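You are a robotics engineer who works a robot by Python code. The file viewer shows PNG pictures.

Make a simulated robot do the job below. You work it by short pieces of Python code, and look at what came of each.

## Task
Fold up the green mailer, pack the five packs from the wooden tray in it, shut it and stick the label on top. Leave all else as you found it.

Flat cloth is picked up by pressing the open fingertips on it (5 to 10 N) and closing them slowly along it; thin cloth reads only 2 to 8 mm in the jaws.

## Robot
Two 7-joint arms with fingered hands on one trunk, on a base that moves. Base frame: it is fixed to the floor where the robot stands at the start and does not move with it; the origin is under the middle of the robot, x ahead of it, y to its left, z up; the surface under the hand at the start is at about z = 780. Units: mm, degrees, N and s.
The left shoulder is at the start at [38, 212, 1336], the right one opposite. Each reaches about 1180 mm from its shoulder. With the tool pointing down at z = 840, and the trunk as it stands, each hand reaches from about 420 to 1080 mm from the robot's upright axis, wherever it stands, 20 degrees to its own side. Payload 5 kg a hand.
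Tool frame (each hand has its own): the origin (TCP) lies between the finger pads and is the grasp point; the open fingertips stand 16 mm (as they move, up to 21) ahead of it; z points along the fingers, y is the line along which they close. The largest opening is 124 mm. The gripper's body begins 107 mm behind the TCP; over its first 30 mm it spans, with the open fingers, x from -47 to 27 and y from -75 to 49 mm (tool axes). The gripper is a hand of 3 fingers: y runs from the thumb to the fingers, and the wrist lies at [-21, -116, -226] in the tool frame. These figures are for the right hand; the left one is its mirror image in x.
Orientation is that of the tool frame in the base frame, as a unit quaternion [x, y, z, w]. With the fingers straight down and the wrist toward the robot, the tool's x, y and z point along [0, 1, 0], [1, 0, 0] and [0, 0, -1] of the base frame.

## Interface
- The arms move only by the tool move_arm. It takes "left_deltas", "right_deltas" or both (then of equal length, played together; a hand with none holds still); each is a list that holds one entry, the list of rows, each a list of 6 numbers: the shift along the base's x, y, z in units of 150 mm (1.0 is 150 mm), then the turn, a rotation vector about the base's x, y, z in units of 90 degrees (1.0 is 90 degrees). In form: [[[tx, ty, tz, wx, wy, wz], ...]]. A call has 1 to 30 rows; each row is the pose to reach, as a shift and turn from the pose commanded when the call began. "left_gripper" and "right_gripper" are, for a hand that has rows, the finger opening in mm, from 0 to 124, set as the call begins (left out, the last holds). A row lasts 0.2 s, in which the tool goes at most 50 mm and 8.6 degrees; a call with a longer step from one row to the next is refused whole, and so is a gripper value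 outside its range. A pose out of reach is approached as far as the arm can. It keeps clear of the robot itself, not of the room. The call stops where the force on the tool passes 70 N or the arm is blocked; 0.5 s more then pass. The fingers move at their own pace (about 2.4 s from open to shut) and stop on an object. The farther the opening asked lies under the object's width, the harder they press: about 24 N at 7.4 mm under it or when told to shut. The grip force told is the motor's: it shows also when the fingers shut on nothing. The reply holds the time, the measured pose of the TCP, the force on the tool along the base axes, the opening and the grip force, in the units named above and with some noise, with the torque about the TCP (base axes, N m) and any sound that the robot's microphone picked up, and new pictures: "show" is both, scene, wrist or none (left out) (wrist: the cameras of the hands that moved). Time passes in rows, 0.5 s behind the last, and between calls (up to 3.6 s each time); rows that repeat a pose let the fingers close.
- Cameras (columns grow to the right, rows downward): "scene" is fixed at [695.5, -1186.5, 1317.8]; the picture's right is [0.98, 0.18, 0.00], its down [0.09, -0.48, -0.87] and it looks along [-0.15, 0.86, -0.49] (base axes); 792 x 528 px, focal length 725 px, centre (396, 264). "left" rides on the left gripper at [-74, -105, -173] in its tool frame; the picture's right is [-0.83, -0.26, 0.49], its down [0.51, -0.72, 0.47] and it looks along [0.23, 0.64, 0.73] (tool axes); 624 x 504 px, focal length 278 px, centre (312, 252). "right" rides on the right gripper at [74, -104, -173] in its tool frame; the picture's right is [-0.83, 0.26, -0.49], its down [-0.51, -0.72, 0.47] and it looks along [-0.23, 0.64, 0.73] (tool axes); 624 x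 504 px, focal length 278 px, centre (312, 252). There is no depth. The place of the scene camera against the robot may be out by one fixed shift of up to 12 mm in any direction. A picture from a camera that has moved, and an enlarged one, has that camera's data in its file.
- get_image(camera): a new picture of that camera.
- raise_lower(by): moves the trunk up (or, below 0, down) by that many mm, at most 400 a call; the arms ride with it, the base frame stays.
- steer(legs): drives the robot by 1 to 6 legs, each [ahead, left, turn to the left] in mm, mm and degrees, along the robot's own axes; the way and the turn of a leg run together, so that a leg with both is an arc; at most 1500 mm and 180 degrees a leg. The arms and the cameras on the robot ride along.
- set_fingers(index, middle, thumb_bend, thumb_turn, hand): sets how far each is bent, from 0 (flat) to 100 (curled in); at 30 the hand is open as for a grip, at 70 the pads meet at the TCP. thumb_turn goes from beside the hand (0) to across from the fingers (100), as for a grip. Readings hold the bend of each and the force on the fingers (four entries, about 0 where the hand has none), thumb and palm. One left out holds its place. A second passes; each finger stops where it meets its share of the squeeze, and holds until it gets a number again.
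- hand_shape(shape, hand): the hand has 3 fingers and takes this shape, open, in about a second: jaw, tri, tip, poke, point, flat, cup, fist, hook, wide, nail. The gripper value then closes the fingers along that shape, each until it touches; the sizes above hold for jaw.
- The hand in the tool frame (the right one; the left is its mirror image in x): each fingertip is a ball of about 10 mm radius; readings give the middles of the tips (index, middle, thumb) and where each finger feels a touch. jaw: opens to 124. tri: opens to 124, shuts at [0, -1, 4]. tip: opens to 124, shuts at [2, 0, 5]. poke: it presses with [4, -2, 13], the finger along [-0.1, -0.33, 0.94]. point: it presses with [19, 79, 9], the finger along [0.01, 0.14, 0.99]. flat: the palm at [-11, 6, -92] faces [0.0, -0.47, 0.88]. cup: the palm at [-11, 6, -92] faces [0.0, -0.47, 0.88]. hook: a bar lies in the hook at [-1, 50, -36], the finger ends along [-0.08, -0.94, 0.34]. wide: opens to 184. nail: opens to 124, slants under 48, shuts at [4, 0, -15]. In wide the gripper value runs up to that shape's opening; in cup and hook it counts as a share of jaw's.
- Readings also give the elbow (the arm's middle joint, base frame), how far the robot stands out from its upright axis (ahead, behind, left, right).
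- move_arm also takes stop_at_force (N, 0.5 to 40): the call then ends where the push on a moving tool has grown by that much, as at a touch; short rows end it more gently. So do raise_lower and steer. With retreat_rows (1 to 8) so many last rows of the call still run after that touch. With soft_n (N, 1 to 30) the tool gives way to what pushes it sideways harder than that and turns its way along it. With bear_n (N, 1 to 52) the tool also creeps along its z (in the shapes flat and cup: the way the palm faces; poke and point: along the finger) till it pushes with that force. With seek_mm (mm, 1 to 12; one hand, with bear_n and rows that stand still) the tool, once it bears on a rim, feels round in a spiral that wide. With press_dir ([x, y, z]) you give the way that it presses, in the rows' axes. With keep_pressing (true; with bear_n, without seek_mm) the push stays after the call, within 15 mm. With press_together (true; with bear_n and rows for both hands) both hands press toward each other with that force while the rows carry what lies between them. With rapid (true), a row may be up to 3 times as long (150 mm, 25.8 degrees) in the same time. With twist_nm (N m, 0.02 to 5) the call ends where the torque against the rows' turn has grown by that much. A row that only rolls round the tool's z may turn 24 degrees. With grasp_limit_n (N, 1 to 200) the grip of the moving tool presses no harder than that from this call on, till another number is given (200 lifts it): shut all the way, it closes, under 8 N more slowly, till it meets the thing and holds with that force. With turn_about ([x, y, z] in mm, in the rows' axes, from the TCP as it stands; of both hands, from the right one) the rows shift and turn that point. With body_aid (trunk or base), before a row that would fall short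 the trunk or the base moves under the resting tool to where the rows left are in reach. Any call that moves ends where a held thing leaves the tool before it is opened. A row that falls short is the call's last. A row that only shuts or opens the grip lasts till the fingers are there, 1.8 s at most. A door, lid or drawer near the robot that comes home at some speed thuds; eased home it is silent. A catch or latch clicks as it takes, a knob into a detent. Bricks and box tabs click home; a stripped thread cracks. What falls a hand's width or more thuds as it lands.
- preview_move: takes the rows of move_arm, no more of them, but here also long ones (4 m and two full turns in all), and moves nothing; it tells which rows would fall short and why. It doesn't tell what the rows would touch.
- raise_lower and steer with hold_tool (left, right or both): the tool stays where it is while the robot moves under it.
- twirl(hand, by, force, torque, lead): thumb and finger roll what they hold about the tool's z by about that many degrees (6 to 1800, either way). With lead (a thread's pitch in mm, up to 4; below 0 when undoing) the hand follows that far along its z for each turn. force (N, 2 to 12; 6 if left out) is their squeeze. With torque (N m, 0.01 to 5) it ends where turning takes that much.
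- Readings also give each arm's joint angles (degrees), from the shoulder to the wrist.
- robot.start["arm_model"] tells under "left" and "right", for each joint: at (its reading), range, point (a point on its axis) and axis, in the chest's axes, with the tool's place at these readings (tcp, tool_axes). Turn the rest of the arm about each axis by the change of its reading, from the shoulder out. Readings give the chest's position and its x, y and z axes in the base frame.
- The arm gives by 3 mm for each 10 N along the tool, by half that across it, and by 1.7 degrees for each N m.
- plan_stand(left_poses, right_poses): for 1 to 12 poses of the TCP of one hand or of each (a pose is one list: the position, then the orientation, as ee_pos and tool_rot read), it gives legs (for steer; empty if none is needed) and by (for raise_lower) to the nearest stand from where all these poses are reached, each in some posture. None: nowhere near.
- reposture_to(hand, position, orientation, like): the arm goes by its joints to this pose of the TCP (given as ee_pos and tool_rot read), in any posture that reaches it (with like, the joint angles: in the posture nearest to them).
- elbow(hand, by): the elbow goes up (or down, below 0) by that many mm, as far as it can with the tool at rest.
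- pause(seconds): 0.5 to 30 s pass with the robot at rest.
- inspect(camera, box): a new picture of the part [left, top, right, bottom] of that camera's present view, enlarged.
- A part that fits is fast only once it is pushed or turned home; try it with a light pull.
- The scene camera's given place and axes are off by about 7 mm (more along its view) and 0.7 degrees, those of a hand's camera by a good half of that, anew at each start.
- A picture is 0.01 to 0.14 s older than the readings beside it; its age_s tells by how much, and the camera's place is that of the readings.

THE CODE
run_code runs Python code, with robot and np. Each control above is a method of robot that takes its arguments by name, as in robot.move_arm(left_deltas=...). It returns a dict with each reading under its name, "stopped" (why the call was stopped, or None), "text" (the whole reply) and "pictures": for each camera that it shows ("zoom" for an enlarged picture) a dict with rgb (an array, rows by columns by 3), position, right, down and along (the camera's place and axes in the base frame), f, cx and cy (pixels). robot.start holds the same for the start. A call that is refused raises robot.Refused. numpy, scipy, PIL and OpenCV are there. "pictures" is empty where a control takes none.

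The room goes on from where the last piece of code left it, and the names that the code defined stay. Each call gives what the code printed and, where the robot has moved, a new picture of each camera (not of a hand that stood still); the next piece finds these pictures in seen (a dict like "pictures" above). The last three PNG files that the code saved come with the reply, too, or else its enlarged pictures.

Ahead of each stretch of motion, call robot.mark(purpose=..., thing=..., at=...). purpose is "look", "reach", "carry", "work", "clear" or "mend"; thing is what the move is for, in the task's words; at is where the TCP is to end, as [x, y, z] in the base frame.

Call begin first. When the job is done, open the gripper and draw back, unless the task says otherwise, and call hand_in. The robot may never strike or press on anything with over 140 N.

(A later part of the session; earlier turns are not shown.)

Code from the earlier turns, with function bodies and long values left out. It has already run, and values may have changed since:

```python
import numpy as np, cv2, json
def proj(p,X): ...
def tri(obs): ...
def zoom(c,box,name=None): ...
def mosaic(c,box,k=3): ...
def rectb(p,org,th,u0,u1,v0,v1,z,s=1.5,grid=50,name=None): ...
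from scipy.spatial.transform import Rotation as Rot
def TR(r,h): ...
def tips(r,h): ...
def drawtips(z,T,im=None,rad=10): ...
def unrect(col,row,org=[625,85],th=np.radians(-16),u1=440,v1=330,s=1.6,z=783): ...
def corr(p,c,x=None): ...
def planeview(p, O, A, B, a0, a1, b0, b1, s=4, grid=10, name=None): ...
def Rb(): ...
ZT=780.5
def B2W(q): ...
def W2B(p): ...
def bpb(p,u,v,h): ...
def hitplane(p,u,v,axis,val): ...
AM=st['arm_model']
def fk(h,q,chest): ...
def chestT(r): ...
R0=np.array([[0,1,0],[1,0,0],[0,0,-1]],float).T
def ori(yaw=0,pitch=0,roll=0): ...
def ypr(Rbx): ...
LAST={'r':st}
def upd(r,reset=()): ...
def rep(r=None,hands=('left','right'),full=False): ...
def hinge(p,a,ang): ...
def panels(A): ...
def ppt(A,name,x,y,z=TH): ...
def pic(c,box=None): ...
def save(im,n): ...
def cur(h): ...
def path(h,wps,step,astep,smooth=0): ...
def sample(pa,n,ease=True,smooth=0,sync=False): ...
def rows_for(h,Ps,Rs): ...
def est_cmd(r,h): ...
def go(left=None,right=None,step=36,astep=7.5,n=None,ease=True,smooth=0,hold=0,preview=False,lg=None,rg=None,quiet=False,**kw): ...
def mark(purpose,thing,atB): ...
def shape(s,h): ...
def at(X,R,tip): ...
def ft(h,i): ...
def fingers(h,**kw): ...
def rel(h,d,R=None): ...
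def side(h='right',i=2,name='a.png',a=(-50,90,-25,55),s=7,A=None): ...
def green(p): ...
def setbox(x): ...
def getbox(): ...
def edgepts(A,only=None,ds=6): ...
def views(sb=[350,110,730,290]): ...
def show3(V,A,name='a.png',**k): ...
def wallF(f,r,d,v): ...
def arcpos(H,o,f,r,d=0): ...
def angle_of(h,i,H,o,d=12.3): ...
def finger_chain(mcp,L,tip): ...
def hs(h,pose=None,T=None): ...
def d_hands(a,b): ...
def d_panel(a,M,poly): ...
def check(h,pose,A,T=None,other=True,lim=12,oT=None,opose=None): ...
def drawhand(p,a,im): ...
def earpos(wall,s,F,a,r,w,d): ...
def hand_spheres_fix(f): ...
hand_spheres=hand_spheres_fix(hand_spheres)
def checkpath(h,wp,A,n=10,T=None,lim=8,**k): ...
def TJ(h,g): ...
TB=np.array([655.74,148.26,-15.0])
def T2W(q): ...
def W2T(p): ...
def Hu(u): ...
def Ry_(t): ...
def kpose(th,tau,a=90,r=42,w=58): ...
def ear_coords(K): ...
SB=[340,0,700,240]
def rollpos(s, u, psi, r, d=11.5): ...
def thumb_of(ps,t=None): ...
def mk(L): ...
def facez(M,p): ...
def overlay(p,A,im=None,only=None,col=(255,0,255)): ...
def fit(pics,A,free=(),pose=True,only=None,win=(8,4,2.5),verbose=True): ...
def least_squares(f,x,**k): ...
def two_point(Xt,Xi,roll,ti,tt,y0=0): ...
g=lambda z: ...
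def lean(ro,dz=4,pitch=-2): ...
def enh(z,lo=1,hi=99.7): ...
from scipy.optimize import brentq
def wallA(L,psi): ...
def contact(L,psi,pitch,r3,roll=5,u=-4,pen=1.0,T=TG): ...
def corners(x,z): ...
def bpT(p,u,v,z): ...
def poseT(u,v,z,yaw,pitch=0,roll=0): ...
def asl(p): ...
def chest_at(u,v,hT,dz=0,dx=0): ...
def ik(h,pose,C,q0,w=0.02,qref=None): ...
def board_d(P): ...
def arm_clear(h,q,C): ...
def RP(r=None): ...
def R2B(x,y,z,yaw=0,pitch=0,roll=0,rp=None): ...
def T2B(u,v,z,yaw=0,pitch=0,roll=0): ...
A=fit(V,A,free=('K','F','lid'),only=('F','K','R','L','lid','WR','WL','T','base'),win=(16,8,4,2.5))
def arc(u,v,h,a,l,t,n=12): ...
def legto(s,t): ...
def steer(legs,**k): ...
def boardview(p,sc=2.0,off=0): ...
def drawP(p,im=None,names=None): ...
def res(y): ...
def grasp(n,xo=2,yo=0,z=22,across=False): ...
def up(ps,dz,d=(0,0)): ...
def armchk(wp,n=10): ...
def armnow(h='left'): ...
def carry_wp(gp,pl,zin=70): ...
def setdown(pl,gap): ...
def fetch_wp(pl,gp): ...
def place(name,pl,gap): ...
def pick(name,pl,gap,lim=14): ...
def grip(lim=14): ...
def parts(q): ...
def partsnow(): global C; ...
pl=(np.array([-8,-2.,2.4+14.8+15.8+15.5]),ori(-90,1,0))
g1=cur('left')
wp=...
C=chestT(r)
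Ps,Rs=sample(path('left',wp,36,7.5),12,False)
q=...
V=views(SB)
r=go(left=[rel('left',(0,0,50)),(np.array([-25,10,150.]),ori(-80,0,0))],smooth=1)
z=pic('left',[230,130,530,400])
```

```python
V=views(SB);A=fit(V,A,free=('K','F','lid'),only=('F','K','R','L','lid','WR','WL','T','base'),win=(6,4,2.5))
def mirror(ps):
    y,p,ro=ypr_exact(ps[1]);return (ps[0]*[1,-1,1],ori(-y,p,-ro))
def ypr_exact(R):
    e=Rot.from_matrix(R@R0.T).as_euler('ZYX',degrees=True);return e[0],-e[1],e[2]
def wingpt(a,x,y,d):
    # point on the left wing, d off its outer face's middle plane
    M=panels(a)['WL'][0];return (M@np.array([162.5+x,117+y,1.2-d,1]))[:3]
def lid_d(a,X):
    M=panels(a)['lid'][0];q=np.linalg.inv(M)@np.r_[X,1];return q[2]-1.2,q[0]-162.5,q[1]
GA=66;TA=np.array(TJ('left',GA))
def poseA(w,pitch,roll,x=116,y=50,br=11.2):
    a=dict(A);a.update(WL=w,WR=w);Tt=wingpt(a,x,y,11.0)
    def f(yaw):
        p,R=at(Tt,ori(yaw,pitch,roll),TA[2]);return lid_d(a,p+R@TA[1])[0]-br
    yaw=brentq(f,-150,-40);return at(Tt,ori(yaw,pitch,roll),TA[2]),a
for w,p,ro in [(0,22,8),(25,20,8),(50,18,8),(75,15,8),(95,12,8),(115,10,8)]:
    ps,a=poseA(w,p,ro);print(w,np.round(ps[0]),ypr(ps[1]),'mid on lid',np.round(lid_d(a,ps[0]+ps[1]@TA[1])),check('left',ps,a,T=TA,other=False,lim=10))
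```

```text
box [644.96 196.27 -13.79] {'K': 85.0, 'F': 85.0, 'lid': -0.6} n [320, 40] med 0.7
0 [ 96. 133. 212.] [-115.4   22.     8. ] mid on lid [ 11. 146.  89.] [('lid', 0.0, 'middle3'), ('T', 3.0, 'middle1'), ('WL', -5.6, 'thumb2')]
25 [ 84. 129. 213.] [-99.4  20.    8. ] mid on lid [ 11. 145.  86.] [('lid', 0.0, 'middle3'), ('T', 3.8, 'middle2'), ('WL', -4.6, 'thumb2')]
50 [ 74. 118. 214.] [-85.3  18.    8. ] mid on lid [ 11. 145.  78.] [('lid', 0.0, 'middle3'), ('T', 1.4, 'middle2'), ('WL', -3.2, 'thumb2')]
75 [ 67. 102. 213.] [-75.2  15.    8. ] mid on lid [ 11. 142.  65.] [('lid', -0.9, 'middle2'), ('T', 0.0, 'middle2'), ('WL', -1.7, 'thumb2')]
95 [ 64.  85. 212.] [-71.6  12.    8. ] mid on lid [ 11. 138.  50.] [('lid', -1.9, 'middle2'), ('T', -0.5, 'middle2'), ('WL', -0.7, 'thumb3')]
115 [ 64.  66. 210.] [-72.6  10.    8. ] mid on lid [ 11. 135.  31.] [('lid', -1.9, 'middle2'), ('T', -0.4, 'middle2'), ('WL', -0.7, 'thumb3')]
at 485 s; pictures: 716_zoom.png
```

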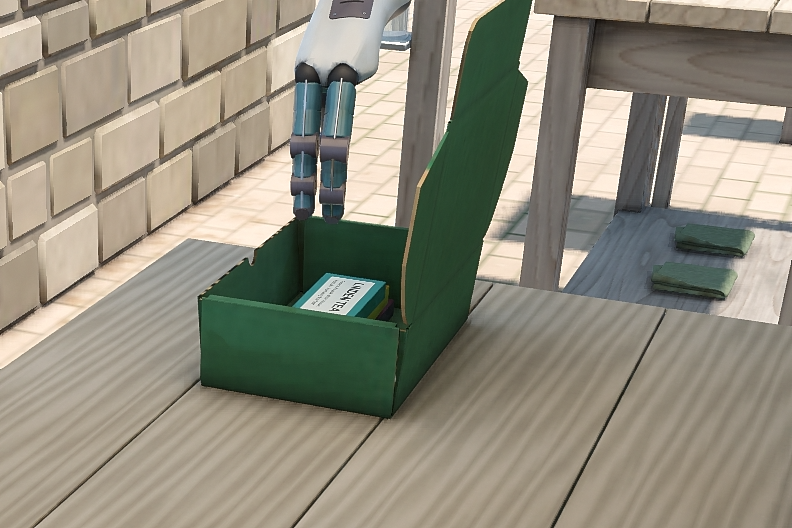

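```python
def dsub(ps,T,pref,a,names):
    S,N=hs('left',ps,T);m=np.array([n.startswith(pref) for n in N]);P=panels(a)
    return min(d_panel((S[m],[n for n,k in zip(N,m) if k]),*P[k_])[0] for k_ in names)
def poseA(w,pitch,roll,x=116,y=50,clr=0,yaw0=None):
    a=dict(A);a.update(WL=w,WR=w)
    P=lambda z:at(wingpt(a,x,y,z[1]),ori(z[0],pitch,roll),TA[2])
    def f(z):
        ps=P(z);S,N=hs('left',ps,TA);m=np.array([n.startswith(('middle','index')) for n in N])
        Mi=np.linalg.inv(panels(a)['lid'][0]);q=(Mi@np.c_[S[m,:3],np.ones(m.sum())].T).T;k=(abs(q[:,1])<120)&(q[:,0]<405)
        d1=(q[k,2]-2.4-S[m,3][k]).min()
        m=np.array([n.startswith('thumb') for n in N]);Mi=np.linalg.inv(panels(a)['WL'][0]);q=(Mi@np.c_[S[m,:3],np.ones(m.sum())].T).T;k=(q[:,0]<162.5+146)
        d2=(-q[k,2]-S[m,3][k]).min()
        return [d1-clr,d2-clr]
    s=least_squares(f,[yaw0 or -115+w*.45,12],x_scale=[1,1],diff_step=1e-3);return P(s.x),a
PA=[]
for w,p,ro,cl in [(0,20,0,6),(0,20,0,0),(25,19,1,0),(50,17,2,0),(75,15,3,1),(95,13,4,3),(116,12,5,3)]:
    ps,a=poseA(w,p,ro,clr=cl) if w<70 else poseA(w,p,ro,clr=0)
    PA.append(ps);print(w,np.round(ps[0]),ypr(ps[1]),'mid',np.round(lid_d(a,ps[0]+ps[1]@TA[1])),check('left',ps,a,T=TA,other=False,lim=10))
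Cc=chest_at(-640,45,0)
for h,seeds in(('left',([84,129,-110,103,145,-50,-105],[90,60,-105,95,-60,40,100],[40,25,0,100,70,-100,-50])),('right',([84,100,110,103,-145,-50,105],[90,60,105,95,60,40,-100],[46,31,-42,102,75,-62,-45],[40,25,0,100,-70,-100,50]))):
    for q0 in seeds:
        q=np.array(q0,float);o=[]
        for ps in (PA[-1],PA[3],PA[0]):
            ps=ps if h=='left' else mirror(ps);q,e=ik(h,(B2W(ps[0]),Rb()@ps[1]),Cc,q);o.append((np.round(q).astype(int).tolist(),round(e)))
        print(h,o,np.round(W2T(fk(h,q,Cc)[2][3])))
print(AM['right']['range'])
```

```text
0 [ 89. 143. 210.] [-142.2   20.     0. ] mid [ 39. 138. 105.] [('WL', 6.0, 'thumb3')]
0 [ 89. 138. 211.] [-132.   20.    0.] mid [ 32. 139.  96.] [('T', 6.0, 'middle1'), ('WL', -0.0, 'thumb2')]
25 [ 83. 130. 212.] [-104.2   19.     1. ] mid [ 16. 141.  86.] [('lid', 4.8, 'middle3'), ('T', 2.2, 'middle1'), ('WL', 0.1, 'thumb2')]
50 [ 75. 119. 213.] [-86.3  17.    2. ] mid [ 11. 141.  78.] [('lid', 0.0, 'middle2'), ('T', 0.3, 'middle2'), ('WL', -0.0, 'thumb2')]
75 [ 66. 102. 213.] [-76.8  15.    3. ] mid [ 13. 140.  65.] [('lid', 0.0, 'middle2'), ('T', 0.4, 'middle2'), ('WL', -0.0, 'thumb3')]
95 [ 63.  85. 212.] [-73.3  13.    4. ] mid [ 14. 138.  49.] [('lid', 0.0, 'middle2'), ('T', 0.9, 'middle2'), ('WL', 0.0, 'thumb3')]
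116 [ 63.  66. 212.] [-73.9  12.    5. ] mid [ 13. 137.  30.] [('lid', 0.0, 'middle2'), ('T', 1.0, 'middle2'), ('WL', 0.0, 'thumb3')]
left [([111, 48, -115, 105, 110, -22, -34], 0), ([97, 52, -96, 94, 133, -42, -70], 0), ([96, 29, -94, 56, 140, -102, -113], 0)] [-178.  457.  478.]
left [([107, 49, -110, 105, -74, 24, 148], 0), ([94, 52, -92, 94, -50, 44, 112], 0), ([95, 29, -90, 56, -43, 103, 68], 0)] [-180.  457.  468.]
left [([44, 13, -11, 105, 57, -92, -43], 0), ([47, 16, -5, 94, 72, -99, -57], 0), ([83, 27, -64, 56, 119, -112, -105], 0)] [-194.  443.  397.]
right [([124, -20, 144, 106, -65, -102, 169], 137), ([126, -20, 144, 104, -72, -97, 169], 107), ([116, -20, 134, 65, -114, -112, 169], 59)] [-151.  -27.  609.]
right [([125, -20, 144, 91, 105, 93, 33], 68), ([126, -20, 144, 91, 98, 92, 28], 5), ([115, -14, 144, 54, 60, 112, 13], 4)] [-139.  -69.  603.]
right [([55, 36, -37, 104, 76, -68, -35], 0), ([56, 35, -31, 92, 93, -78, -56], 0), ([87, 26, -71, 53, 123, -112, -109], 0)] [-183. -344.  418.]
right [([44, 3, -2, 104, 50, -102, -52], 0), ([49, 6, 3, 92, 63, -109, -63], 0), ([87, 26, -71, 53, 123, -112, -109], 0)] [-183. -344.  418.]
[[-66.0, 170.0], [-23.0, 147.0], [-147.0, 147.0], [2.0, 144.0], [-164.0, 164.0], [-115.0, 115.0], [-172.0, 172.0]]
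at 485 s; pictures: none, as the robot has not moved
```

```python
import inspect as _ins
print(A)
print(getbox())
print(LAST['r']['text'])
```

```text
{'F': 84.99018870164319, 'FL': 90, 'FR': 90, 'KR': 90, 'K': 85.01495520225522, 'lid': -0.642580485869694, 'T': 0, 'R': 90, 'L': 90, 'WR': 0, 'R3': 90, 'L3': 90, 'KL': 90, 'R2': 90, 'L2': 90}
[644.95671653 196.27321166 -13.79395177]
time_s: 485.3
left_ee_pos: [620.4, 213.4, 931.0]
left_tool_rot: [0.999, -0.034, 0.001, -0.001]
left_force: [-0.7, 0.6, -0.3]
left_wrist_torque: [-0.01, -0.01, -0.01]
left_finger_gap: 110.4
left_finger_force: 0.1
left_shape: jaw
left_bend: [34.0, 35.0, 34.0, 98.0]
left_finger forces: [0.0, 0.0, 0.1, 0.0, 0.0, 0.0]
left_fingertips: [[-8.5, 63.7, 4.9], [16.7, 64.3, 5.4], [0.5, -65.6, 3.8]]
left_joint angles: [84.0, 129.2, -110.1, 102.6, 145.5, -50.5, -105.0]
left_elbow: [310.2, 415.8, 1429.8]
right_ee_pos: [-91.9, -692.6, 895.1]
right_tool_rot: [0.971, 0.241, -0.001, -0.005]
right_force: [-0.2, 0.3, 0.5]
right_wrist_torque: [0.01, 0.0, 0.01]
right_finger_gap: 0.1
right_finger_force: 0.1
right_shape: poke
right_bend: [63.0, 93.0, 0.0, 10.0]
right_finger forces: [0.0, 0.1, 0.0, 0.0, 0.0, 0.1]
right_fingertips: [[2.9, 13.1, 6.7], [-12.7, -3.9, -56.9], [51.5, 45.0, -37.5]]
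right_joint angles: [-24.6, 59.0, 15.7, 140.8, 26.2, -66.2, 50.6]
right_elbow: [-579.1, -442.2, 1137.4]
left joints allow a turn about the tool's z of: [120.0, -100.0]
trunk travel left (down, up): [-521.0, 42.0]
robot x, y, heading: [-26.9, -131.2, -52.2]
stands out: [474.0, 321.0, 881.0, 724.0]
chest position: [-16.9, -145.1, 1343.8]
chest axes: [[0.5895, -0.7605, -0.2722], [0.7903, 0.6127, -0.0001], [0.1669, -0.215, 0.9622]]
at 485 s; pictures: none, as the robot has not moved
```

```python
p=pic('scene'); save(p['rgb'],'a.png')
p2=pic('scene',[330,60,750,340]); save(p2['rgb'],'b.png')
p3=pic('left'); save(p3['rgb'],'c.png')
import dis
print(RP())
print(go.__doc__)
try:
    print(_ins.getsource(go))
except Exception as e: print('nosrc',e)
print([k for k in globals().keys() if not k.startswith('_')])
```

```text
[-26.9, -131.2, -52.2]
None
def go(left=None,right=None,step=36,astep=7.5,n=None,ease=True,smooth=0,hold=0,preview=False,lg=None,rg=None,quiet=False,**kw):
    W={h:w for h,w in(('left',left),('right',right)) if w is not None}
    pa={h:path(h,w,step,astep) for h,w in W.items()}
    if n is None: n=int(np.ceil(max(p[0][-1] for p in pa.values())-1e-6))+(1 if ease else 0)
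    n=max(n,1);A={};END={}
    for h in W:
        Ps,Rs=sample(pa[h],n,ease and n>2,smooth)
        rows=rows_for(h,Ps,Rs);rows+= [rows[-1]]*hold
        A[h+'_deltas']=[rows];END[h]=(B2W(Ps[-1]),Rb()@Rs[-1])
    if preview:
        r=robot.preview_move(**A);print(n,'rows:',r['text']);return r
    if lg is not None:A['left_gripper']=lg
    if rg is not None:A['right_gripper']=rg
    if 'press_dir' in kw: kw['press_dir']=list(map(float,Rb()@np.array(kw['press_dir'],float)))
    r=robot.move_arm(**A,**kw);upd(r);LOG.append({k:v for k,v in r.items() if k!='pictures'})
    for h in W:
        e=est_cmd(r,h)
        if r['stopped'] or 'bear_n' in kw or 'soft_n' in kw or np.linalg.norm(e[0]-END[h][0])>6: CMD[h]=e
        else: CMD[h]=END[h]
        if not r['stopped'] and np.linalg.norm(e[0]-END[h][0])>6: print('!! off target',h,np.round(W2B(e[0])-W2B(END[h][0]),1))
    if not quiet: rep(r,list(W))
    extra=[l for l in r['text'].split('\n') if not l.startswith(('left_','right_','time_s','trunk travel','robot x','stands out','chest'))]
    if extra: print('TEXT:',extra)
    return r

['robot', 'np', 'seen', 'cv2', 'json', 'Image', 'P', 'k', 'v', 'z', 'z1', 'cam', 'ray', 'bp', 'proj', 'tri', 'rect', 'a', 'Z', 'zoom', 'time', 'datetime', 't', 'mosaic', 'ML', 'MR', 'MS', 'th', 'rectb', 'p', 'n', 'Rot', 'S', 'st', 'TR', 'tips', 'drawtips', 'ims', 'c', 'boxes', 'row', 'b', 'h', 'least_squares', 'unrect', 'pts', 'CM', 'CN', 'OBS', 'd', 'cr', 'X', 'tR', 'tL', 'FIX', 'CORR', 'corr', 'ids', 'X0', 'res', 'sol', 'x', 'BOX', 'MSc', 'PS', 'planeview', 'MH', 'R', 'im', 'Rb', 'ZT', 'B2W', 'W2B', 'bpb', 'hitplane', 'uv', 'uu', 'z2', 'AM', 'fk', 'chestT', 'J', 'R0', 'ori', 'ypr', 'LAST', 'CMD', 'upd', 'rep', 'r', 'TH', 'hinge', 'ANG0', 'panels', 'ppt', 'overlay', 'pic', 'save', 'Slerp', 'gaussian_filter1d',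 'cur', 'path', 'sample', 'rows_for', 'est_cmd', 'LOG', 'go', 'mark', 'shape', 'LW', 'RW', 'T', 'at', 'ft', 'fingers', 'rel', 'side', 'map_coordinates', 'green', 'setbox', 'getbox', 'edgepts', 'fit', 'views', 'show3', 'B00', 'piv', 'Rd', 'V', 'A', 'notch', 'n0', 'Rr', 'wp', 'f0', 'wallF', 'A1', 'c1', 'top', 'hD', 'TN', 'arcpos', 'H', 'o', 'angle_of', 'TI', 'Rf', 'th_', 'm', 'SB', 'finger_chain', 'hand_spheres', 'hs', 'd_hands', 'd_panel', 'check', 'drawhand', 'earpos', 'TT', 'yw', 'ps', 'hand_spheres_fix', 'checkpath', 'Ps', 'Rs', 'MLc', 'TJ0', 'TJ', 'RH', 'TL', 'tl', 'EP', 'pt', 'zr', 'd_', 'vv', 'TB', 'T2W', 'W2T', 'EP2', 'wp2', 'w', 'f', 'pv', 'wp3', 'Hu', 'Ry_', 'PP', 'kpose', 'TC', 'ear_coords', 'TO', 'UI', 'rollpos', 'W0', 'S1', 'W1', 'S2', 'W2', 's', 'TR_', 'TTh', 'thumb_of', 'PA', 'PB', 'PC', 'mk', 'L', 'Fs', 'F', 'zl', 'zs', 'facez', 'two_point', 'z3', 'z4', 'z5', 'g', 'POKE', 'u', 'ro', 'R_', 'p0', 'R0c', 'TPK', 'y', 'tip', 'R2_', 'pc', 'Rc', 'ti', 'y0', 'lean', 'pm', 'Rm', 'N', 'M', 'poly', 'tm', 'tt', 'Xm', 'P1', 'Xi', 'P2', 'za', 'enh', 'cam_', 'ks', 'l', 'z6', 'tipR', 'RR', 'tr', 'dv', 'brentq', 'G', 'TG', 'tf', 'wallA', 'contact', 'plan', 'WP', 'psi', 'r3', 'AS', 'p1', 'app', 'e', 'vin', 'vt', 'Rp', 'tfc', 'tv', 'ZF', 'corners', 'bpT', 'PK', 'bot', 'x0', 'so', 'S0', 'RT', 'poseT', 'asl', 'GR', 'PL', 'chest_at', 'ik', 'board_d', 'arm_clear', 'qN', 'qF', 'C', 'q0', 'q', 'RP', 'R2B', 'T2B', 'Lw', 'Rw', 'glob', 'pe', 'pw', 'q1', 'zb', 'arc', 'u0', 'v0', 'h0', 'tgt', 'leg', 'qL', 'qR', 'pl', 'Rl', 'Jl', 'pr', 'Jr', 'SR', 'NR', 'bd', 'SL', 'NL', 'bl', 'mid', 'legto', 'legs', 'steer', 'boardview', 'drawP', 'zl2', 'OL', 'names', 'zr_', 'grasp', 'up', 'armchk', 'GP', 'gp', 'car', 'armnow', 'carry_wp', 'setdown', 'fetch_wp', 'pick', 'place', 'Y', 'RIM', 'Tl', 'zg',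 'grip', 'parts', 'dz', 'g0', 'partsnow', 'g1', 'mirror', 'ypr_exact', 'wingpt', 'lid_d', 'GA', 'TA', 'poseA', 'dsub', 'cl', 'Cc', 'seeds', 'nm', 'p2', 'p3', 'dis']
at 485 s; pictures: a.png, b.png, c.png
```

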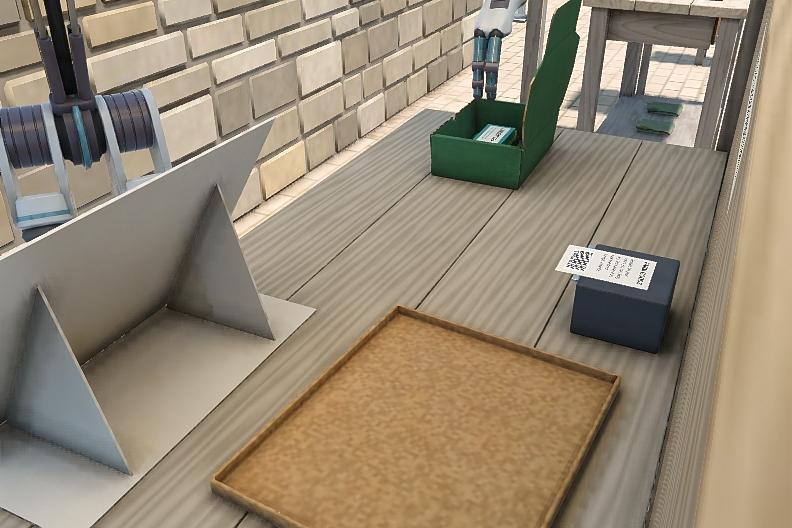

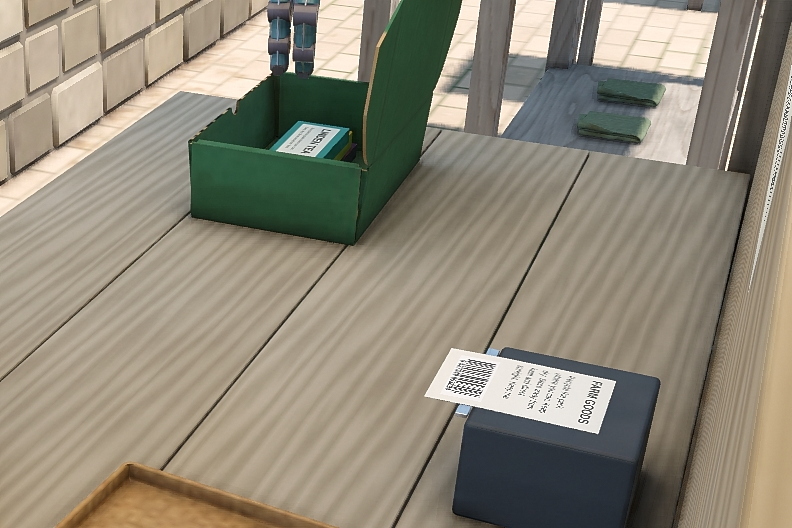

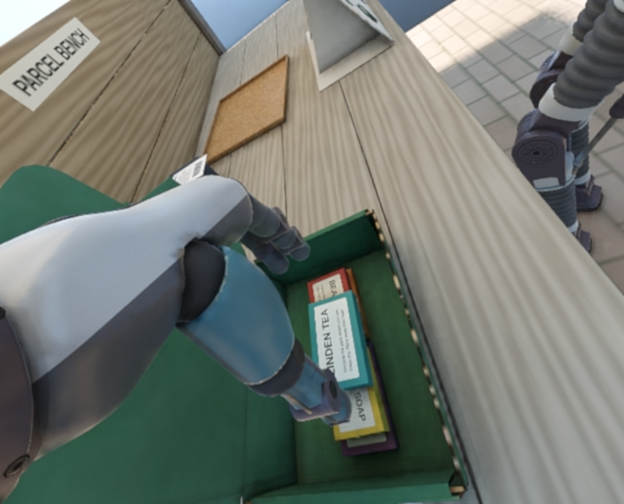

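```python
S_,N_=hand_spheres('left',TJ('left',66))
for s_,n_ in zip(S_,N_): print(n_,np.round(s_,0))
print(AM['left']['range'],AM['right']['range'])
```

```text
index1 [-17.  38. -93.  12.]
index1 [-17.  41. -88.  12.]
index1 [-16.  43. -83.  12.]
index1 [-16.  46. -78.  12.]
index1 [-15.  49. -73.  12.]
index1 [-15.  51. -68.  12.]
index1 [-14.  54. -63.  12.]
index1 [-14.  57. -58.  12.]
index1 [-13.  60. -53.  12.]
index1 [-13.  62. -48.  12.]
index1 [-13.  65. -43.  12.]
index2 [-13.  65. -43.  12.]
index2 [-12.  63. -36.  11.]
index2 [-12.  62. -29.  11.]
index2 [-11.  61. -23.  11.]
index2 [-11.  59. -16.  11.]
index2 [-10.  58. -10.  10.]
index3 [-10.  58. -10.  10.]
index3 [-9. 53. -5. 10.]
index3 [-9. 48.  0. 10.]
index3 [-8. 42.  5. 10.]
middle1 [ 22.  42. -98.  12.]
middle1 [ 22.  44. -93.  12.]
middle1 [ 21.  47. -88.  12.]
middle1 [ 21.  49. -83.  12.]
middle1 [ 21.  51. -78.  12.]
middle1 [ 21.  54. -73.  12.]
middle1 [ 20.  56. -68.  12.]
middle1 [ 20.  58. -63.  12.]
middle1 [ 20.  61. -59.  12.]
middle1 [ 19.  63. -54.  12.]
middle1 [ 19.  65. -49.  12.]
middle1 [ 19.  68. -44.  12.]
middle2 [ 19.  68. -44.  12.]
middle2 [ 19.  66. -38.  11.]
middle2 [ 18.  64. -32.  11.]
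middle2 [ 18.  63. -26.  11.]
middle2 [ 18.  61. -21.  11.]
middle2 [ 17.  60. -15.  11.]
middle2 [17. 58. -9. 10.]
middle3 [17. 58. -9. 10.]
middle3 [17. 53. -4. 10.]
middle3 [16. 48.  0. 10.]
middle3 [16. 42.  5. 10.]
thumb1 [  -8.  -35. -108.   19.]
thumb1 [  -8.  -35. -102.   19.]
thumb1 [ -7. -35. -96.  18.]
thumb1 [ -7. -36. -91.  18.]
thumb1 [ -6. -36. -85.  17.]
thumb1 [ -6. -36. -79.  17.]
thumb1 [ -5. -36. -73.  16.]
thumb1 [ -5. -36. -67.  16.]
thumb1 [ -4. -37. -62.  15.]
thumb1 [ -4. -37. -56.  15.]
thumb2 [ -4. -37. -56.  12.]
thumb2 [ -4. -37. -50.  12.]
thumb2 [ -3. -38. -43.  12.]
thumb2 [ -3. -39. -37.  12.]
thumb2 [ -3. -39. -31.  12.]
thumb2 [ -2. -40. -25.  12.]
thumb2 [ -2. -40. -19.  12.]
thumb3 [ -2. -40. -19.  11.]
thumb3 [ -1. -41. -11.  11.]
thumb3 [ -1. -42.  -4.  11.]
thumb3 [ -0. -42.   3.  10.]
palm [  17.   30. -103.   19.]
palm [  17.   25. -105.   19.]
palm [  17.   20. -107.   19.]
palm [  18.   15. -109.   20.]
palm [  18.   10. -111.   20.]
palm [  18.    5. -113.   20.]
palm [  18.    0. -115.   20.]
palm [  18.   -5. -117.   20.]
palm [  18.  -10. -119.   20.]
palm [  18.  -15. -120.   20.]
palm [  19.  -20. -122.   21.]
palm [  19.  -25. -124.   21.]
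palm [  19.  -30. -126.   21.]
palm [  19.  -35. -128.   21.]
palm [  19.  -40. -130.   21.]
palm [  20.  -45. -132.   22.]
palm [  20.  -50. -134.   22.]
palm [  20.  -55. -136.   22.]
palm [  20.  -60. -138.   22.]
palm [ -10.   30. -103.   19.]
palm [ -10.   25. -105.   19.]
palm [ -10.   20. -107.   19.]
palm [ -10.   15. -109.   20.]
palm [  -9.   10. -111.   20.]
palm [  -9.    5. -113.   20.]
palm [  -9.    0. -115.   20.]
palm [  -9.   -5. -117.   20.]
palm [  -9.  -10. -119.   20.]
palm [  -8.  -15. -120.   20.]
palm [  -8.  -20. -122.   21.]
palm [  -8.  -25. -124.   21.]
palm [  -8.  -30. -126.   21.]
palm [  -8.  -35. -128.   21.]
palm [  -8.  -40. -130.   21.]
palm [  -8.  -45. -132.   22.]
palm [  -7.  -50. -134.   22.]
palm [  -7.  -55. -136.   22.]
palm [  -7.  -60. -138.   22.]
flange [  21.  -68. -160.   38.]
flange [  21.  -72. -166.   38.]
flange [  21.  -76. -172.   38.]
flange [  21.  -81. -177.   38.]
flange [  21.  -85. -183.   38.]
wrist [  21. -116. -226.   54.]
wrist [  21. -116. -226.   54.]
cam [ -74. -110. -185.   19.]
cam [ -69. -109. -186.   19.]
cam [ -63. -107. -186.   18.]
cam [ -58. -106. -187.   18.]
cam [ -52. -104. -188.   17.]
cam [ -47. -103. -188.   17.]
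cam [ -42. -102. -189.   17.]
cam [ -36. -100. -190.   16.]
cam [ -31.  -99. -191.   16.]
cam [ -25.  -97. -191.   15.]
cam [ -20.  -96. -192.   15.]
[[-66.0, 170.0], [-23.0, 147.0], [-147.0, 147.0], [2.0, 144.0], [-164.0, 164.0], [-115.0, 115.0], [-172.0, 172.0]] [[-66.0, 170.0], [-23.0, 147.0], [-147.0, 147.0], [2.0, 144.0], [-164.0, 164.0], [-115.0, 115.0], [-172.0, 172.0]]
at 485 s; pictures: none, as the robot has not moved
```

```python
s0=np.r_[W2T(np.array([*RP()[:2],ZT]))[:2],RP()[2]-TB[2]];print(s0)
mid=np.array([-645,-250,-16.]);tgt=np.array([-640,45,1.0])
legs=[legto(s0,mid),legto(mid,tgt)];print(np.round(legs,1))
pathS=np.vstack([arc(*s0,*legs[0]),arc(*mid,*legs[1])])
r=LAST['r'];qR=np.array(r['right_joint angles']);qL=np.array(r['left_joint angles'])
SR,NR=hs('right');SRw=np.array([B2W(s[:3]) for s in SR]);X,Y,H=RP()
Rz=lambda a:Rot.from_euler('z',a,degrees=True).as_matrix()
loc=(SRw-[X,Y,0])@Rz(H)
q=qL.copy();pl=TR(r,'left')
for u,v,h in pathS[::2]:
    o=T2W(np.array([u,v,0.]));Pw=loc@Rz(h+TB[2]).T+[o[0],o[1],0]
    d=(board_d(W2T(Pw))-SR[:,3]).min();C=chest_at(u,v,h)
    q,e=ik('left',pl,C,q)
    print(np.round([u,v,h]),'R hand-board',round(d),'R arm',np.round(arm_clear('right',qR,C)[0]),'L q',np.round(q),round(e,1),'elb',np.round(W2B(fk('left',q,C)[2][3])))
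```

```text
[-587.05003571 -446.61786436  -37.2       ]
[[-140.7  150.7   21.2]
 [ -33.7  294.2   17. ]]
[-587. -447.  -37.] R hand-board 228 R arm 371.0 L q [  84.  129. -110.  103.  146.  -50. -105.] 0.0 elb [-376.  136.  649.]
[-592. -413.  -34.] R hand-board 202 R arm 347.0 L q [  82.  124. -105.  107.  143.  -47.  -99.] 0.0 elb [-374.  178.  647.]
[-598. -379.  -30.] R hand-board 178 R arm 326.0 L q [  79.  119. -101.  110.  140.  -44.  -93.] 0.0 elb [-371.  220.  640.]
[-607. -346.  -27.] R hand-board 157 R arm 306.0 L q [ 77. 112. -96. 111. 135. -42. -85.] 0.0 elb [-369.  260.  626.]
[-618. -313.  -23.] R hand-board 139 R arm 289.0 L q [ 76. 106. -91. 112. 129. -41. -77.] 0.0 elb [-367.  298.  603.]
[-630. -281.  -20.] R hand-board 123 R arm 274.0 L q [ 77.  98. -87. 112. 122. -42. -68.] 0.0 elb [-366.  332.  575.]
[-645. -250.  -16.] R hand-board 110 R arm 261.0 L q [ 78.  91. -85. 111. 116. -44. -60.] 0.0 elb [-365.  361.  544.]
[-641. -226.  -15.] R hand-board 97 R arm 247.0 L q [ 79.  87. -85. 113. 112. -44. -55.] 0.0 elb [-354.  383.  533.]
[-636. -177.  -12.] R hand-board 73 R arm 222.0 L q [ 81.  80. -85. 115. 104. -44. -46.] 0.0 elb [-331.  422.  509.]
[-632. -127.   -9.] R hand-board 58 R arm 200.0 L q [ 83.  73. -86. 115.  97. -45. -37.] 0.0 elb [-304.  455.  488.]
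[-631.  -78.   -6.] R hand-board 62 R arm 189.0 L q [ 84.  64. -86. 115.  92. -46. -29.] 0.0 elb [-278.  481.  468.]
[-633.  -29.   -3.] R hand-board 103 R arm 199.0 L q [ 85.  56. -87. 114.  87. -47. -23.] 0.0 elb [-254.  501.  451.]
[-637.   20.   -0.] R hand-board 166 R arm 226.0 L q [ 86.  47. -88. 111.  84. -48. -18.] 0.0 elb [-233.  515.  437.]
at 485 s; pictures: none, as the robot has not moved
```

```python
mark('reach','lid wings of the green mailer',[98,135,212])
r=steer(legs,hold_tool='left')
```

```text
t 496.7 stopped: None []
left B [-27.7   2.5 149. ] ypr [-80.1  -0.    0. ] F [-0.5 -0.2 -0.8] gap 110.4 ff [0.0, 0.0, 0.0, 0.0, 0.0, 0.1] bend [34.0, 35.0, 34.0, 98.0]
   tips [[-25.2, -61.7, 144.1], [-0.2, -58.0, 143.6], [-38.5, 67.2, 145.2]] elb [-229.  511.  408.] q [82.3, 42.1, -83.0, 109.8, 80.3, -51.4, -16.5]
right B [-215.1 -389.   116.4] ypr [-10.   -0.3  -0.1] F [0.4 0.9 0. ] gap 0.1 ff [0.0, 0.0, 0.0, 0.1, 0.1, 0.0] bend [63.0, 93.0, 0.0, 10.0]
   tips [[-201.7, -388.4, 109.6], [-220.8, -400.8, 173.3], [-161.6, -346.8, 152.2]] elb [-714. -619.  355.] q [-24.6, 59.0, 16.2, 141.0, 26.3, -66.3, 50.6]
['time_s: 496.7', 'trunk travel left (down, up): [-521.0, 43.0]', 'robot x, y, heading: [44.4, 350.1, -14.2]', 'stands out: [648.0, 260.0, 586.0, 724.0]']
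T [-643.   37.] 0.8000000000000007
at 497 s; pictures: scene, right, left
```

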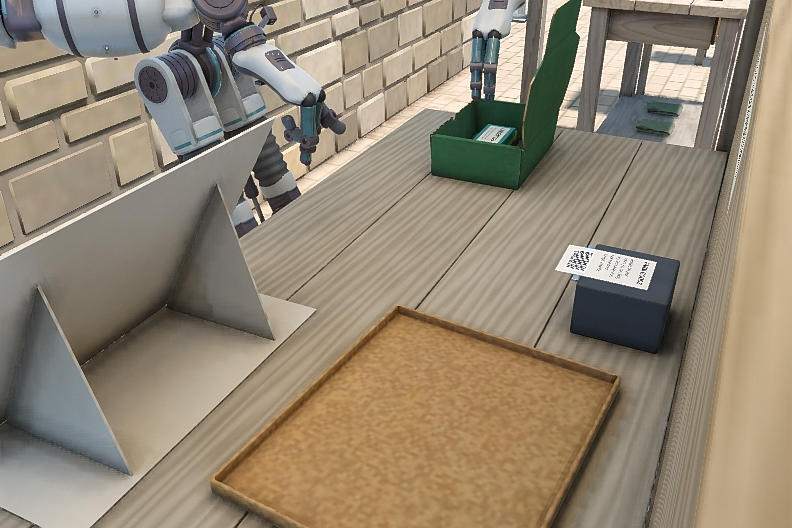

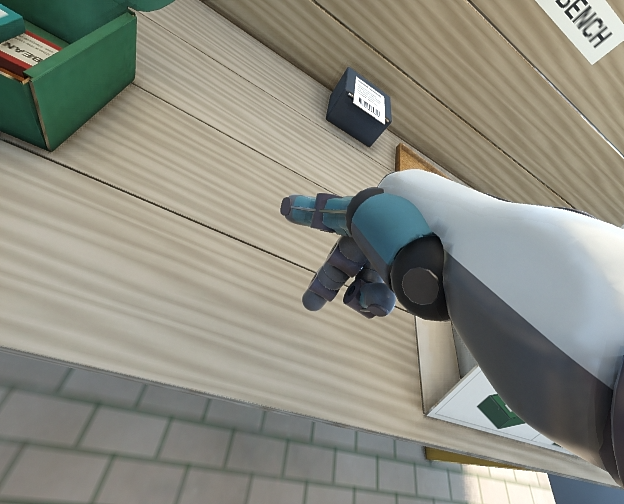

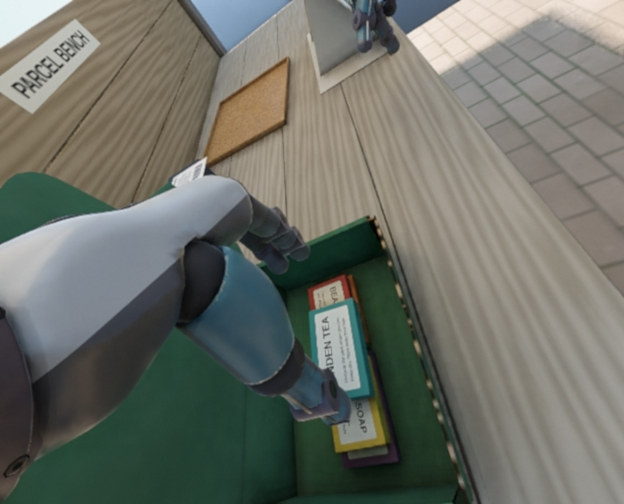

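```python
V=views([350,0,730,253]);A0=dict(A)
out=fit(V,A,free=('F','K','lid'),only=('base','F','K','L','R','lid','WL','WR','T'))
print(out, getbox())
```

```text
box [645.25 198.15 -13.84] {'F': 85.4, 'K': 85.1, 'lid': -0.6} n [320, 46, 72] med 0.7
{'F': 85.4316201128271, 'FL': 90, 'FR': 90, 'KR': 90, 'K': 85.13112239615006, 'lid': -0.6151917392102847, 'T': 0, 'R': 90, 'L': 90, 'WR': 0, 'R3': 90, 'L3': 90, 'KL': 90, 'R2': 90, 'L2': 90} [645.25466439 198.15441904 -13.83774586]
at 497 s; pictures: 724_zoom.png
```

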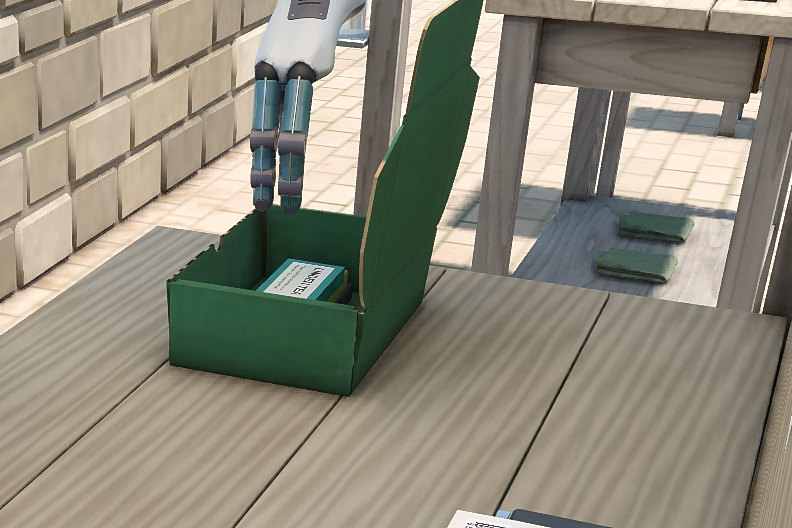

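```python
A=out;A['WL']=0;A['WR']=0
show3(V,A)
C=chestT(LAST['r'])
PA=[]
for w,pi,ro,y0,clr in[(0,20,-1,-118,4),(0,20,-1,-118,0),(12,20,0,-111,0),(25,19,1,-104,0),(50,17,2,-86,0),(75,15,3,-77,0),(95,13,4,-73,0),(116,12,5,-74,0)]:
    ps,a=poseA(w,pi,ro,clr=clr,yaw0=y0);PA.append((w,ps,a))
    print(w,np.round(ps[0],1),ypr(ps[1]),check('left',ps,a,TA,other=False,lim=10),d_hands(hs('left',ps,TA),hs('right',mirror(ps),TJ('right',GA)))[0])
    for h,p_,q0 in(('left',ps,np.array(LAST['r']['left_joint angles'])),('right',mirror(ps),np.array([46,31,-42,102,75,-62,-45]))):
        q,e=ik(h,(B2W(p_[0]),Rb()@p_[1]),C,q0);print('     ',h,np.round(q),round(e,1))
```

```text
0 [ 87.5 142.1 210.7] [-140.4   20.    -1. ] [('T', 8.7, 'middle1'), ('WL', 4.1, 'thumb3')] 168.9
      left [  82.   26.  -63.   57.  118. -112. -103.] 0.0
      right [  83.   27.  -65.   56.  120. -112. -104.] 0.0
0 [ 87.2 138.7 211.1] [-133.3   20.    -1. ] [('T', 5.6, 'middle1'), ('WL', -0.0, 'thumb2')] 156.5
      left [  81.   29.  -62.   61.  120. -106.  -98.] 0.0
      right [  76.   27.  -50.   60.  111. -112.  -96.] 0.0
12 [ 84.2 134.7 212.1] [-119.8   20.     0. ] [('T', 4.7, 'middle1'), ('WL', 0.0, 'thumb2')] 141.9
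      left [ 77.  35. -60.  70. 121. -93. -88.] 0.0
      right [  67.   27.  -35.   70.  103. -106.  -84.] 0.0
25 [ 82.7 129.9 212.4] [-104.5   19.     1. ] [('lid', 5.2, 'middle3'), ('T', 2.2, 'middle1'), ('WL', 0.0, 'thumb2')] 129.6
      left [ 74.  41. -59.  81. 119. -77. -77.] 0.0
      right [ 61.  32. -32.  80. 102. -93. -72.] 0.0
50 [ 74.2 119.2 213.1] [-86.4  17.    2. ] [('lid', 0.0, 'middle2'), ('T', 0.3, 'middle2'), ('WL', -0.0, 'thumb2')] 111.4
      left [ 73.  49. -62.  94. 111. -57. -59.] 0.0
      right [ 55.  37. -32.  94.  94. -76. -55.] 0.0
75 [ 65.7 102.  213.1] [-76.8  15.    3. ] [('lid', 0.0, 'middle2'), ('T', 0.4, 'middle2'), ('WL', -0.0, 'thumb3')] 73.3
      left [ 76.  51. -69. 102. 101. -46. -42.] 0.0
      right [ 53.  39. -33. 102.  85. -69. -42.] 0.0
95 [ 62.6  85.2 212.2] [-73.4  13.    4. ] [('lid', 0.0, 'middle2'), ('T', 0.9, 'middle2'), ('WL', -0.0, 'thumb3')] 35.2
      left [ 80.  51. -73. 105.  93. -43. -32.] 0.0
      right [ 53.  38. -35. 105.  78. -68. -35.] 0.0
116 [ 63.   66.2 211.4] [-74.  12.   5.] [('lid', 0.0, 'middle2'), ('T', 1.0, 'middle2'), ('WL', 0.0, 'thumb3')] -5.2
      left [ 81.  49. -75. 105.  90. -43. -28.] 0.0
      right [ 54.  37. -36. 105.  75. -68. -34.] 0.0
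at 497 s; pictures: a.png, b.png
```

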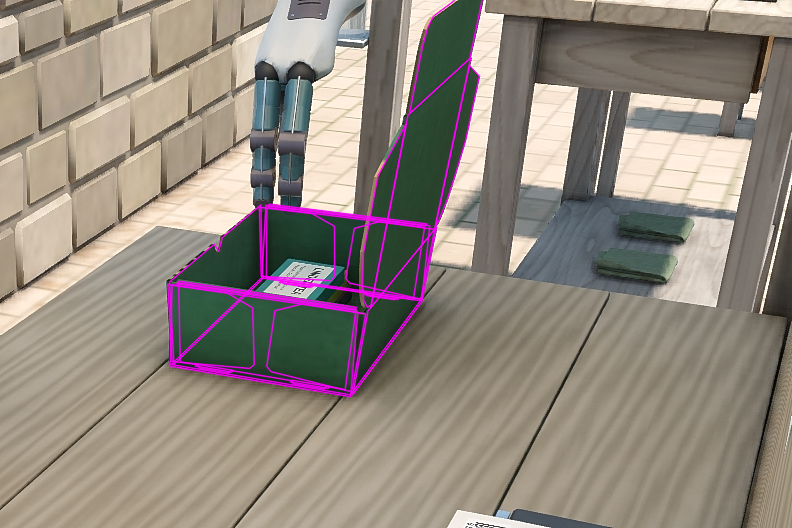

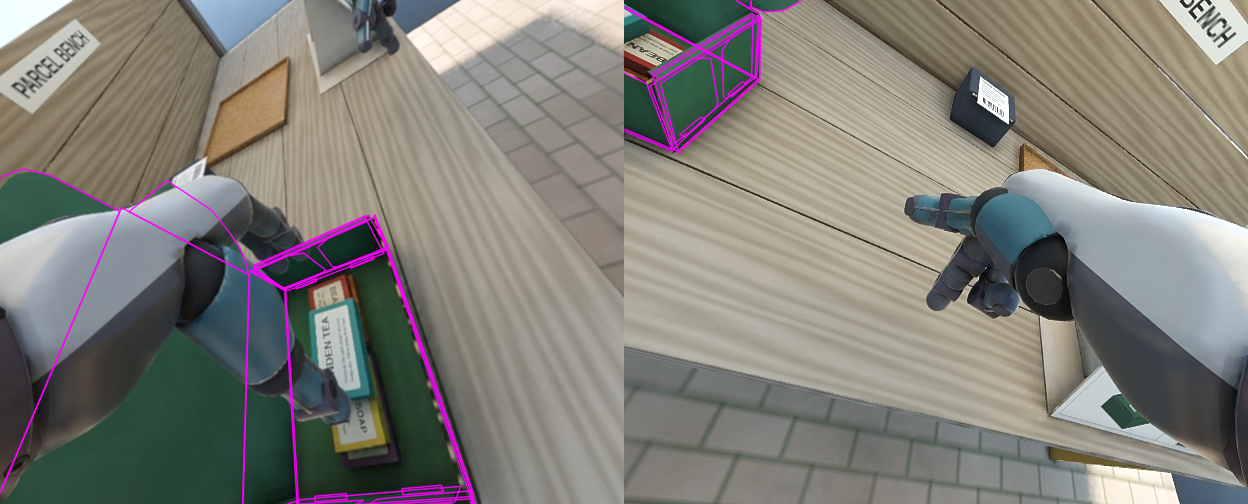

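```python
def poseA2(w,pitch,roll,gap,x=116,y=50,clr=0,yaw0=None):
    a=dict(A);a.update(WL=w,WR=w);T_=TJ('left',gap)
    P=lambda z:at(wingpt(a,x,y,z[1]),ori(z[0],pitch,roll),T_[2])
    def f(z):
        ps=P(z);S,N=hs('left',ps,T_);m=np.array([n[:-1] in('middle','index') and n[-1] in '23' for n in N])
        Mi=np.linalg.inv(panels(a)['lid'][0]);q=(Mi@np.c_[S[m,:3],np.ones(m.sum())].T).T
        d1=(q[:,2]-2.4-S[m,3]).min()
        m=np.array([n.startswith('thumb') for n in N]);Mi=np.linalg.inv(panels(a)['WL'][0]);q=(Mi@np.c_[S[m,:3],np.ones(m.sum())].T).T;k=(q[:,0]<162.5+143)
        d2=(-q[k,2]-S[m,3][k]).min()
        return [d1-clr,d2-clr]
    s=least_squares(f,[yaw0 or -115+w*.45,12],x_scale=[1,1],diff_step=1e-3);return P(s.x),a,T_
PA=[]
for w,pi,ro,gp_,y0,clr in[(0,20,0,66,-122,4),(0,20,0,66,-118,0),(12,20,0,66,-111,0),(25,19,1,66,-104,0),(50,17,2,66,-86,0),(58,16,2,56,-82,0),(68,15,3,46,-77,0),(82,15,3,46,-77,0),(98,14,4,46,-73,0),(116,13,5,46,-74,0)]:
    ps,a,T_=poseA2(w,pi,ro,gp_,clr=clr,yaw0=y0);PA.append((w,ps,a,T_))
    tp=ps[0]+np.array(T_)@ps[1].T
    print(w,np.round(ps[0],1),ypr(ps[1]),check('left',ps,a,T_,other=False,lim=10),d_hands(hs('left',ps,T_),hs('right',mirror(ps),TJ('right',gp_)))[0],np.round(tp[1:]).tolist())
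    for h,p_,q0 in(('left',ps,np.array(LAST['r']['left_joint angles'])),('right',mirror(ps),np.array([46,31,-42,102,75,-62,-45]))):
        q,e=ik(h,(B2W(p_[0]),Rb()@p_[1]),C,q0);print('     ',h,np.round(q),round(e,1),end='')
    print()
```

```text
0 [ 98.  134.3 210.6] [-122.8   20.     0. ] [('lid', 4.0, 'middle3'), ('T', -7.0, 'middle1'), ('WL', 4.0, 'thumb2')] 142.2 [[89.0, 91.0, 220.0], [119.0, 167.0, 193.0]]
      left [ 79.  32. -60.  65. 120. -97. -91.] 0.0      right [  69.   25.  -36.   64.  102. -110.  -87.] 0.0
0 [ 97.8 132.4 210.9] [-117.3   20.     0. ] [('lid', -0.0, 'middle3'), ('T', -9.3, 'middle1'), ('WL', -0.0, 'thumb2')] 136.4 [[93.0, 88.0, 221.0], [116.0, 167.0, 194.0]]
      left [ 77.  34. -59.  68. 120. -92. -87.] 0.0      right [  67.   26.  -35.   68.  103. -105.  -83.] 0.0
12 [ 91.8 132.  212. ] [-109.4   20.     0. ] [('lid', -0.0, 'middle3'), ('T', -6.4, 'middle1'), ('WL', 0.1, 'thumb2')] 134.3 [[93.0, 87.0, 222.0], [105.0, 169.0, 195.0]]
      left [ 75.  38. -58.  75. 120. -84. -81.] 0.0      right [ 64.  29. -33.  74. 103. -98. -77.] 0.0
25 [ 85.3 129.6 212.4] [-101.1   19.     1. ] [('lid', 0.0, 'middle3'), ('T', -1.6, 'middle1'), ('WL', 0.1, 'thumb2')] 129.5 [[93.0, 86.0, 222.0], [93.0, 168.0, 196.0]]
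      left [ 74.  43. -60.  82. 119. -73. -75.] 0.0      right [ 60.  32. -32.  82. 101. -90. -70.] 0.0
50 [ 74.2 119.2 213.1] [-86.4  17.    2. ] [('lid', 0.0, 'middle2'), ('T', 0.3, 'middle2'), ('WL', -0.0, 'thumb2')] 111.4 [[93.0, 78.0, 221.0], [72.0, 159.0, 198.0]]
      left [ 73.  49. -62.  94. 111. -57. -59.] 0.0      right [ 55.  37. -32.  94.  94. -76. -55.] 0.0
58 [ 70.5 118.6 211.6] [-82.1  16.    2. ] [('lid', 0.0, 'middle2'), ('T', 0.6, 'middle2'), ('WL', -0.0, 'thumb2')] 113.8 [[92.0, 84.0, 218.0], [66.0, 153.0, 198.0]]
      left [ 74.  50. -65.  97. 108. -53. -53.] 0.0      right [ 54.  38. -32.  97.  91. -73. -50.] 0.0
68 [ 66.8 116.7 210.2] [-76.7  15.    3. ] [('lid', 0.0, 'middle2'), ('T', 0.6, 'middle2'), ('WL', 0.0, 'thumb3')] 111.5 [[90.0, 89.0, 215.0], [60.0, 147.0, 199.0]]
      left [ 76.  52. -68. 101. 103. -46. -44.] 0.0      right [ 53.  40. -32. 101.  86. -69. -44.] 0.0
82 [ 63.5 106.4 210.8] [-71.8  15.    3. ] [('lid', 0.0, 'middle2'), ('T', 0.5, 'middle2'), ('WL', -0.0, 'thumb3')] 90.6 [[89.0, 81.0, 215.0], [54.0, 136.0, 199.0]]
      left [ 77.  53. -72. 105.  97. -42. -35.] 0.0      right [ 51.  40. -32. 104.  81. -66. -37.] 0.0
98 [ 61.7  92.8 210.5] [-69.  14.   4.] [('lid', 0.0, 'middle2'), ('T', 0.6, 'middle2'), ('WL', -0.0, 'thumb3')] 61.2 [[89.0, 68.0, 215.0], [51.0, 122.0, 200.0]]
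      left [ 80.  53. -75. 107.  89. -39. -25.] 0.0      right [ 51.  39. -33. 107.  75. -65. -31.] 0.0
116 [ 62.3  76.4 209.9] [-70.  13.   5.] [('lid', 0.0, 'middle2'), ('T', 0.9, 'middle2'), ('WL', 0.0, 'thumb3')] 26.0 [[89.0, 51.0, 214.0], [52.0, 106.0, 200.0]]
      left [ 81.  51. -76. 107.  86. -40. -23.] 0.0      right [ 52.  38. -35. 107.  73. -66. -31.] 0.0
at 497 s; pictures: none, as the robot has not moved
```

```python
for x_ in(116,124):
  for pi in(20,26,32):
    for ro in(0,5,9):
        ps,a,T_=poseA2(0,pi,ro,66,x=x_,clr=3,yaw0=-120)
        c_=check('left',ps,a,T_,other=False,lim=14)
        qs=[ik(h,(B2W(p_[0]),Rb()@p_[1]),C,q0) for h,p_,q0 in(('left',ps,np.array(LAST['r']['left_joint angles'])),('right',mirror(ps),np.array([66,31,-52,72,110,-92,-85])))]
        print(x_,pi,ro,np.round(ps[0]),ypr(ps[1]),c_,[(round(q[5]),round(q[3]),round(e)) for q,e in qs])
```

```text
116 20 0 [ 98. 134. 211.] [-121.4   20.     0. ] [('lid', 3.0, 'middle3'), ('T', -7.6, 'middle1'), ('WL', 3.0, 'thumb2')] [(-96, 66, 0), (-101, 65, 0)]
116 20 5 [ 99. 135. 210.] [-123.   20.    5.] [('lid', 3.0, 'middle3'), ('T', -0.6, 'middle1'), ('WL', 3.6, 'thumb2')] [(-93, 68, 0), (-99, 68, 0)]
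116 20 9 [ 99. 135. 210.] [-124.2   20.     9. ] [('lid', 3.0, 'middle3'), ('T', 4.8, 'middle1'), ('WL', 3.8, 'thumb2')] [(-91, 70, 0), (-97, 70, 0)]
116 26 0 [ 98. 135. 215.] [-121.2   26.     0. ] [('lid', 3.0, 'middle3'), ('T', -7.3, 'middle1'), ('WL', 3.0, 'thumb2')] [(-98, 62, 0), (-103, 61, 0)]
116 26 5 [ 99. 136. 215.] [-122.7   26.     5. ] [('lid', 3.0, 'middle3'), ('T', -0.8, 'middle1'), ('WL', 3.2, 'thumb2')] [(-96, 65, 0), (-100, 64, 0)]
116 26 9 [ 99. 137. 214.] [-123.9   26.     9. ] [('lid', 3.0, 'middle3'), ('T', 3.9, 'middle1'), ('WL', 3.5, 'thumb2')] [(-94, 67, 0), (-99, 66, 0)]
116 32 0 [ 98. 138. 219.] [-122.7   32.     0. ] [('lid', 4.2, 'middle3'), ('T', -5.0, 'middle1'), ('WL', 3.0, 'thumb3')] [(-103, 57, 0), (-107, 56, 0)]
116 32 5 [ 98. 138. 218.] [-122.8   32.     5. ] [('lid', 3.0, 'middle3'), ('T', -0.4, 'middle1'), ('WL', 3.0, 'thumb2')] [(-99, 61, 0), (-103, 60, 0)]
116 32 9 [ 99. 139. 218.] [-124.   32.    9.] [('lid', 3.0, 'middle3'), ('T', 3.8, 'middle1'), ('WL', 3.2, 'thumb2')] [(-97, 63, 0), (-101, 62, 0)]
124 20 0 [ 98. 134. 219.] [-120.7   20.     0. ] [('lid', 3.0, 'middle3'), ('T', -5.5, 'middle1'), ('WL', 3.0, 'thumb3')] [(-95, 66, 0), (-101, 66, 0)]
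124 20 5 [ 98. 134. 219.] [-121.6   20.     5. ] [('lid', 3.0, 'middle3'), ('T', 0.8, 'middle1'), ('WL', 3.0, 'thumb3')] [(-92, 70, 0), (-98, 69, 0)]
124 20 9 [ 99. 134. 219.] [-122.3   20.     9. ] [('lid', 3.0, 'middle3'), ('T', 6.3, 'middle1'), ('WL', 2.6, 'thumb2')] [(-89, 72, 0), (-95, 72, 0)]
124 26 0 [ 98. 135. 223.] [-120.8   26.     0. ] [('lid', 3.0, 'middle3'), ('T', -5.7, 'middle1'), ('WL', 3.0, 'thumb3')] [(-98, 63, 0), (-103, 62, 0)]
124 26 5 [ 99. 136. 223.] [-121.8   26.     5. ] [('lid', 3.0, 'middle3'), ('T', 0.4, 'middle1'), ('WL', 3.0, 'thumb3')] [(-95, 66, 0), (-100, 65, 0)]
124 26 9 [ 99. 136. 223.] [-122.5   26.     9. ] [('lid', 3.0, 'middle3'), ('T', 4.1, 'middle3'), ('WL', 3.0, 'thumb3')] [(-92, 68, 0), (-97, 68, 0)]
124 32 0 [ 99. 138. 227.] [-122.7   32.     0. ] [('lid', 4.2, 'middle3'), ('T', -3.7, 'middle1'), ('WL', 3.0, 'thumb3')] [(-103, 57, 0), (-107, 57, 0)]
124 32 5 [ 99. 138. 226.] [-122.3   32.     5. ] [('lid', 3.1, 'middle3'), ('T', 1.1, 'middle1'), ('WL', 3.0, 'thumb3')] [(-99, 62, 0), (-103, 61, 0)]
124 32 9 [100. 139. 226.] [-123.9   32.     9. ] [('lid', 3.2, 'middle3'), ('T', 3.0, 'middle3'), ('WL', 4.0, 'thumb3')] [(-97, 64, 0), (-101, 63, 0)]
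at 497 s; pictures: none, as the robot has not moved
```

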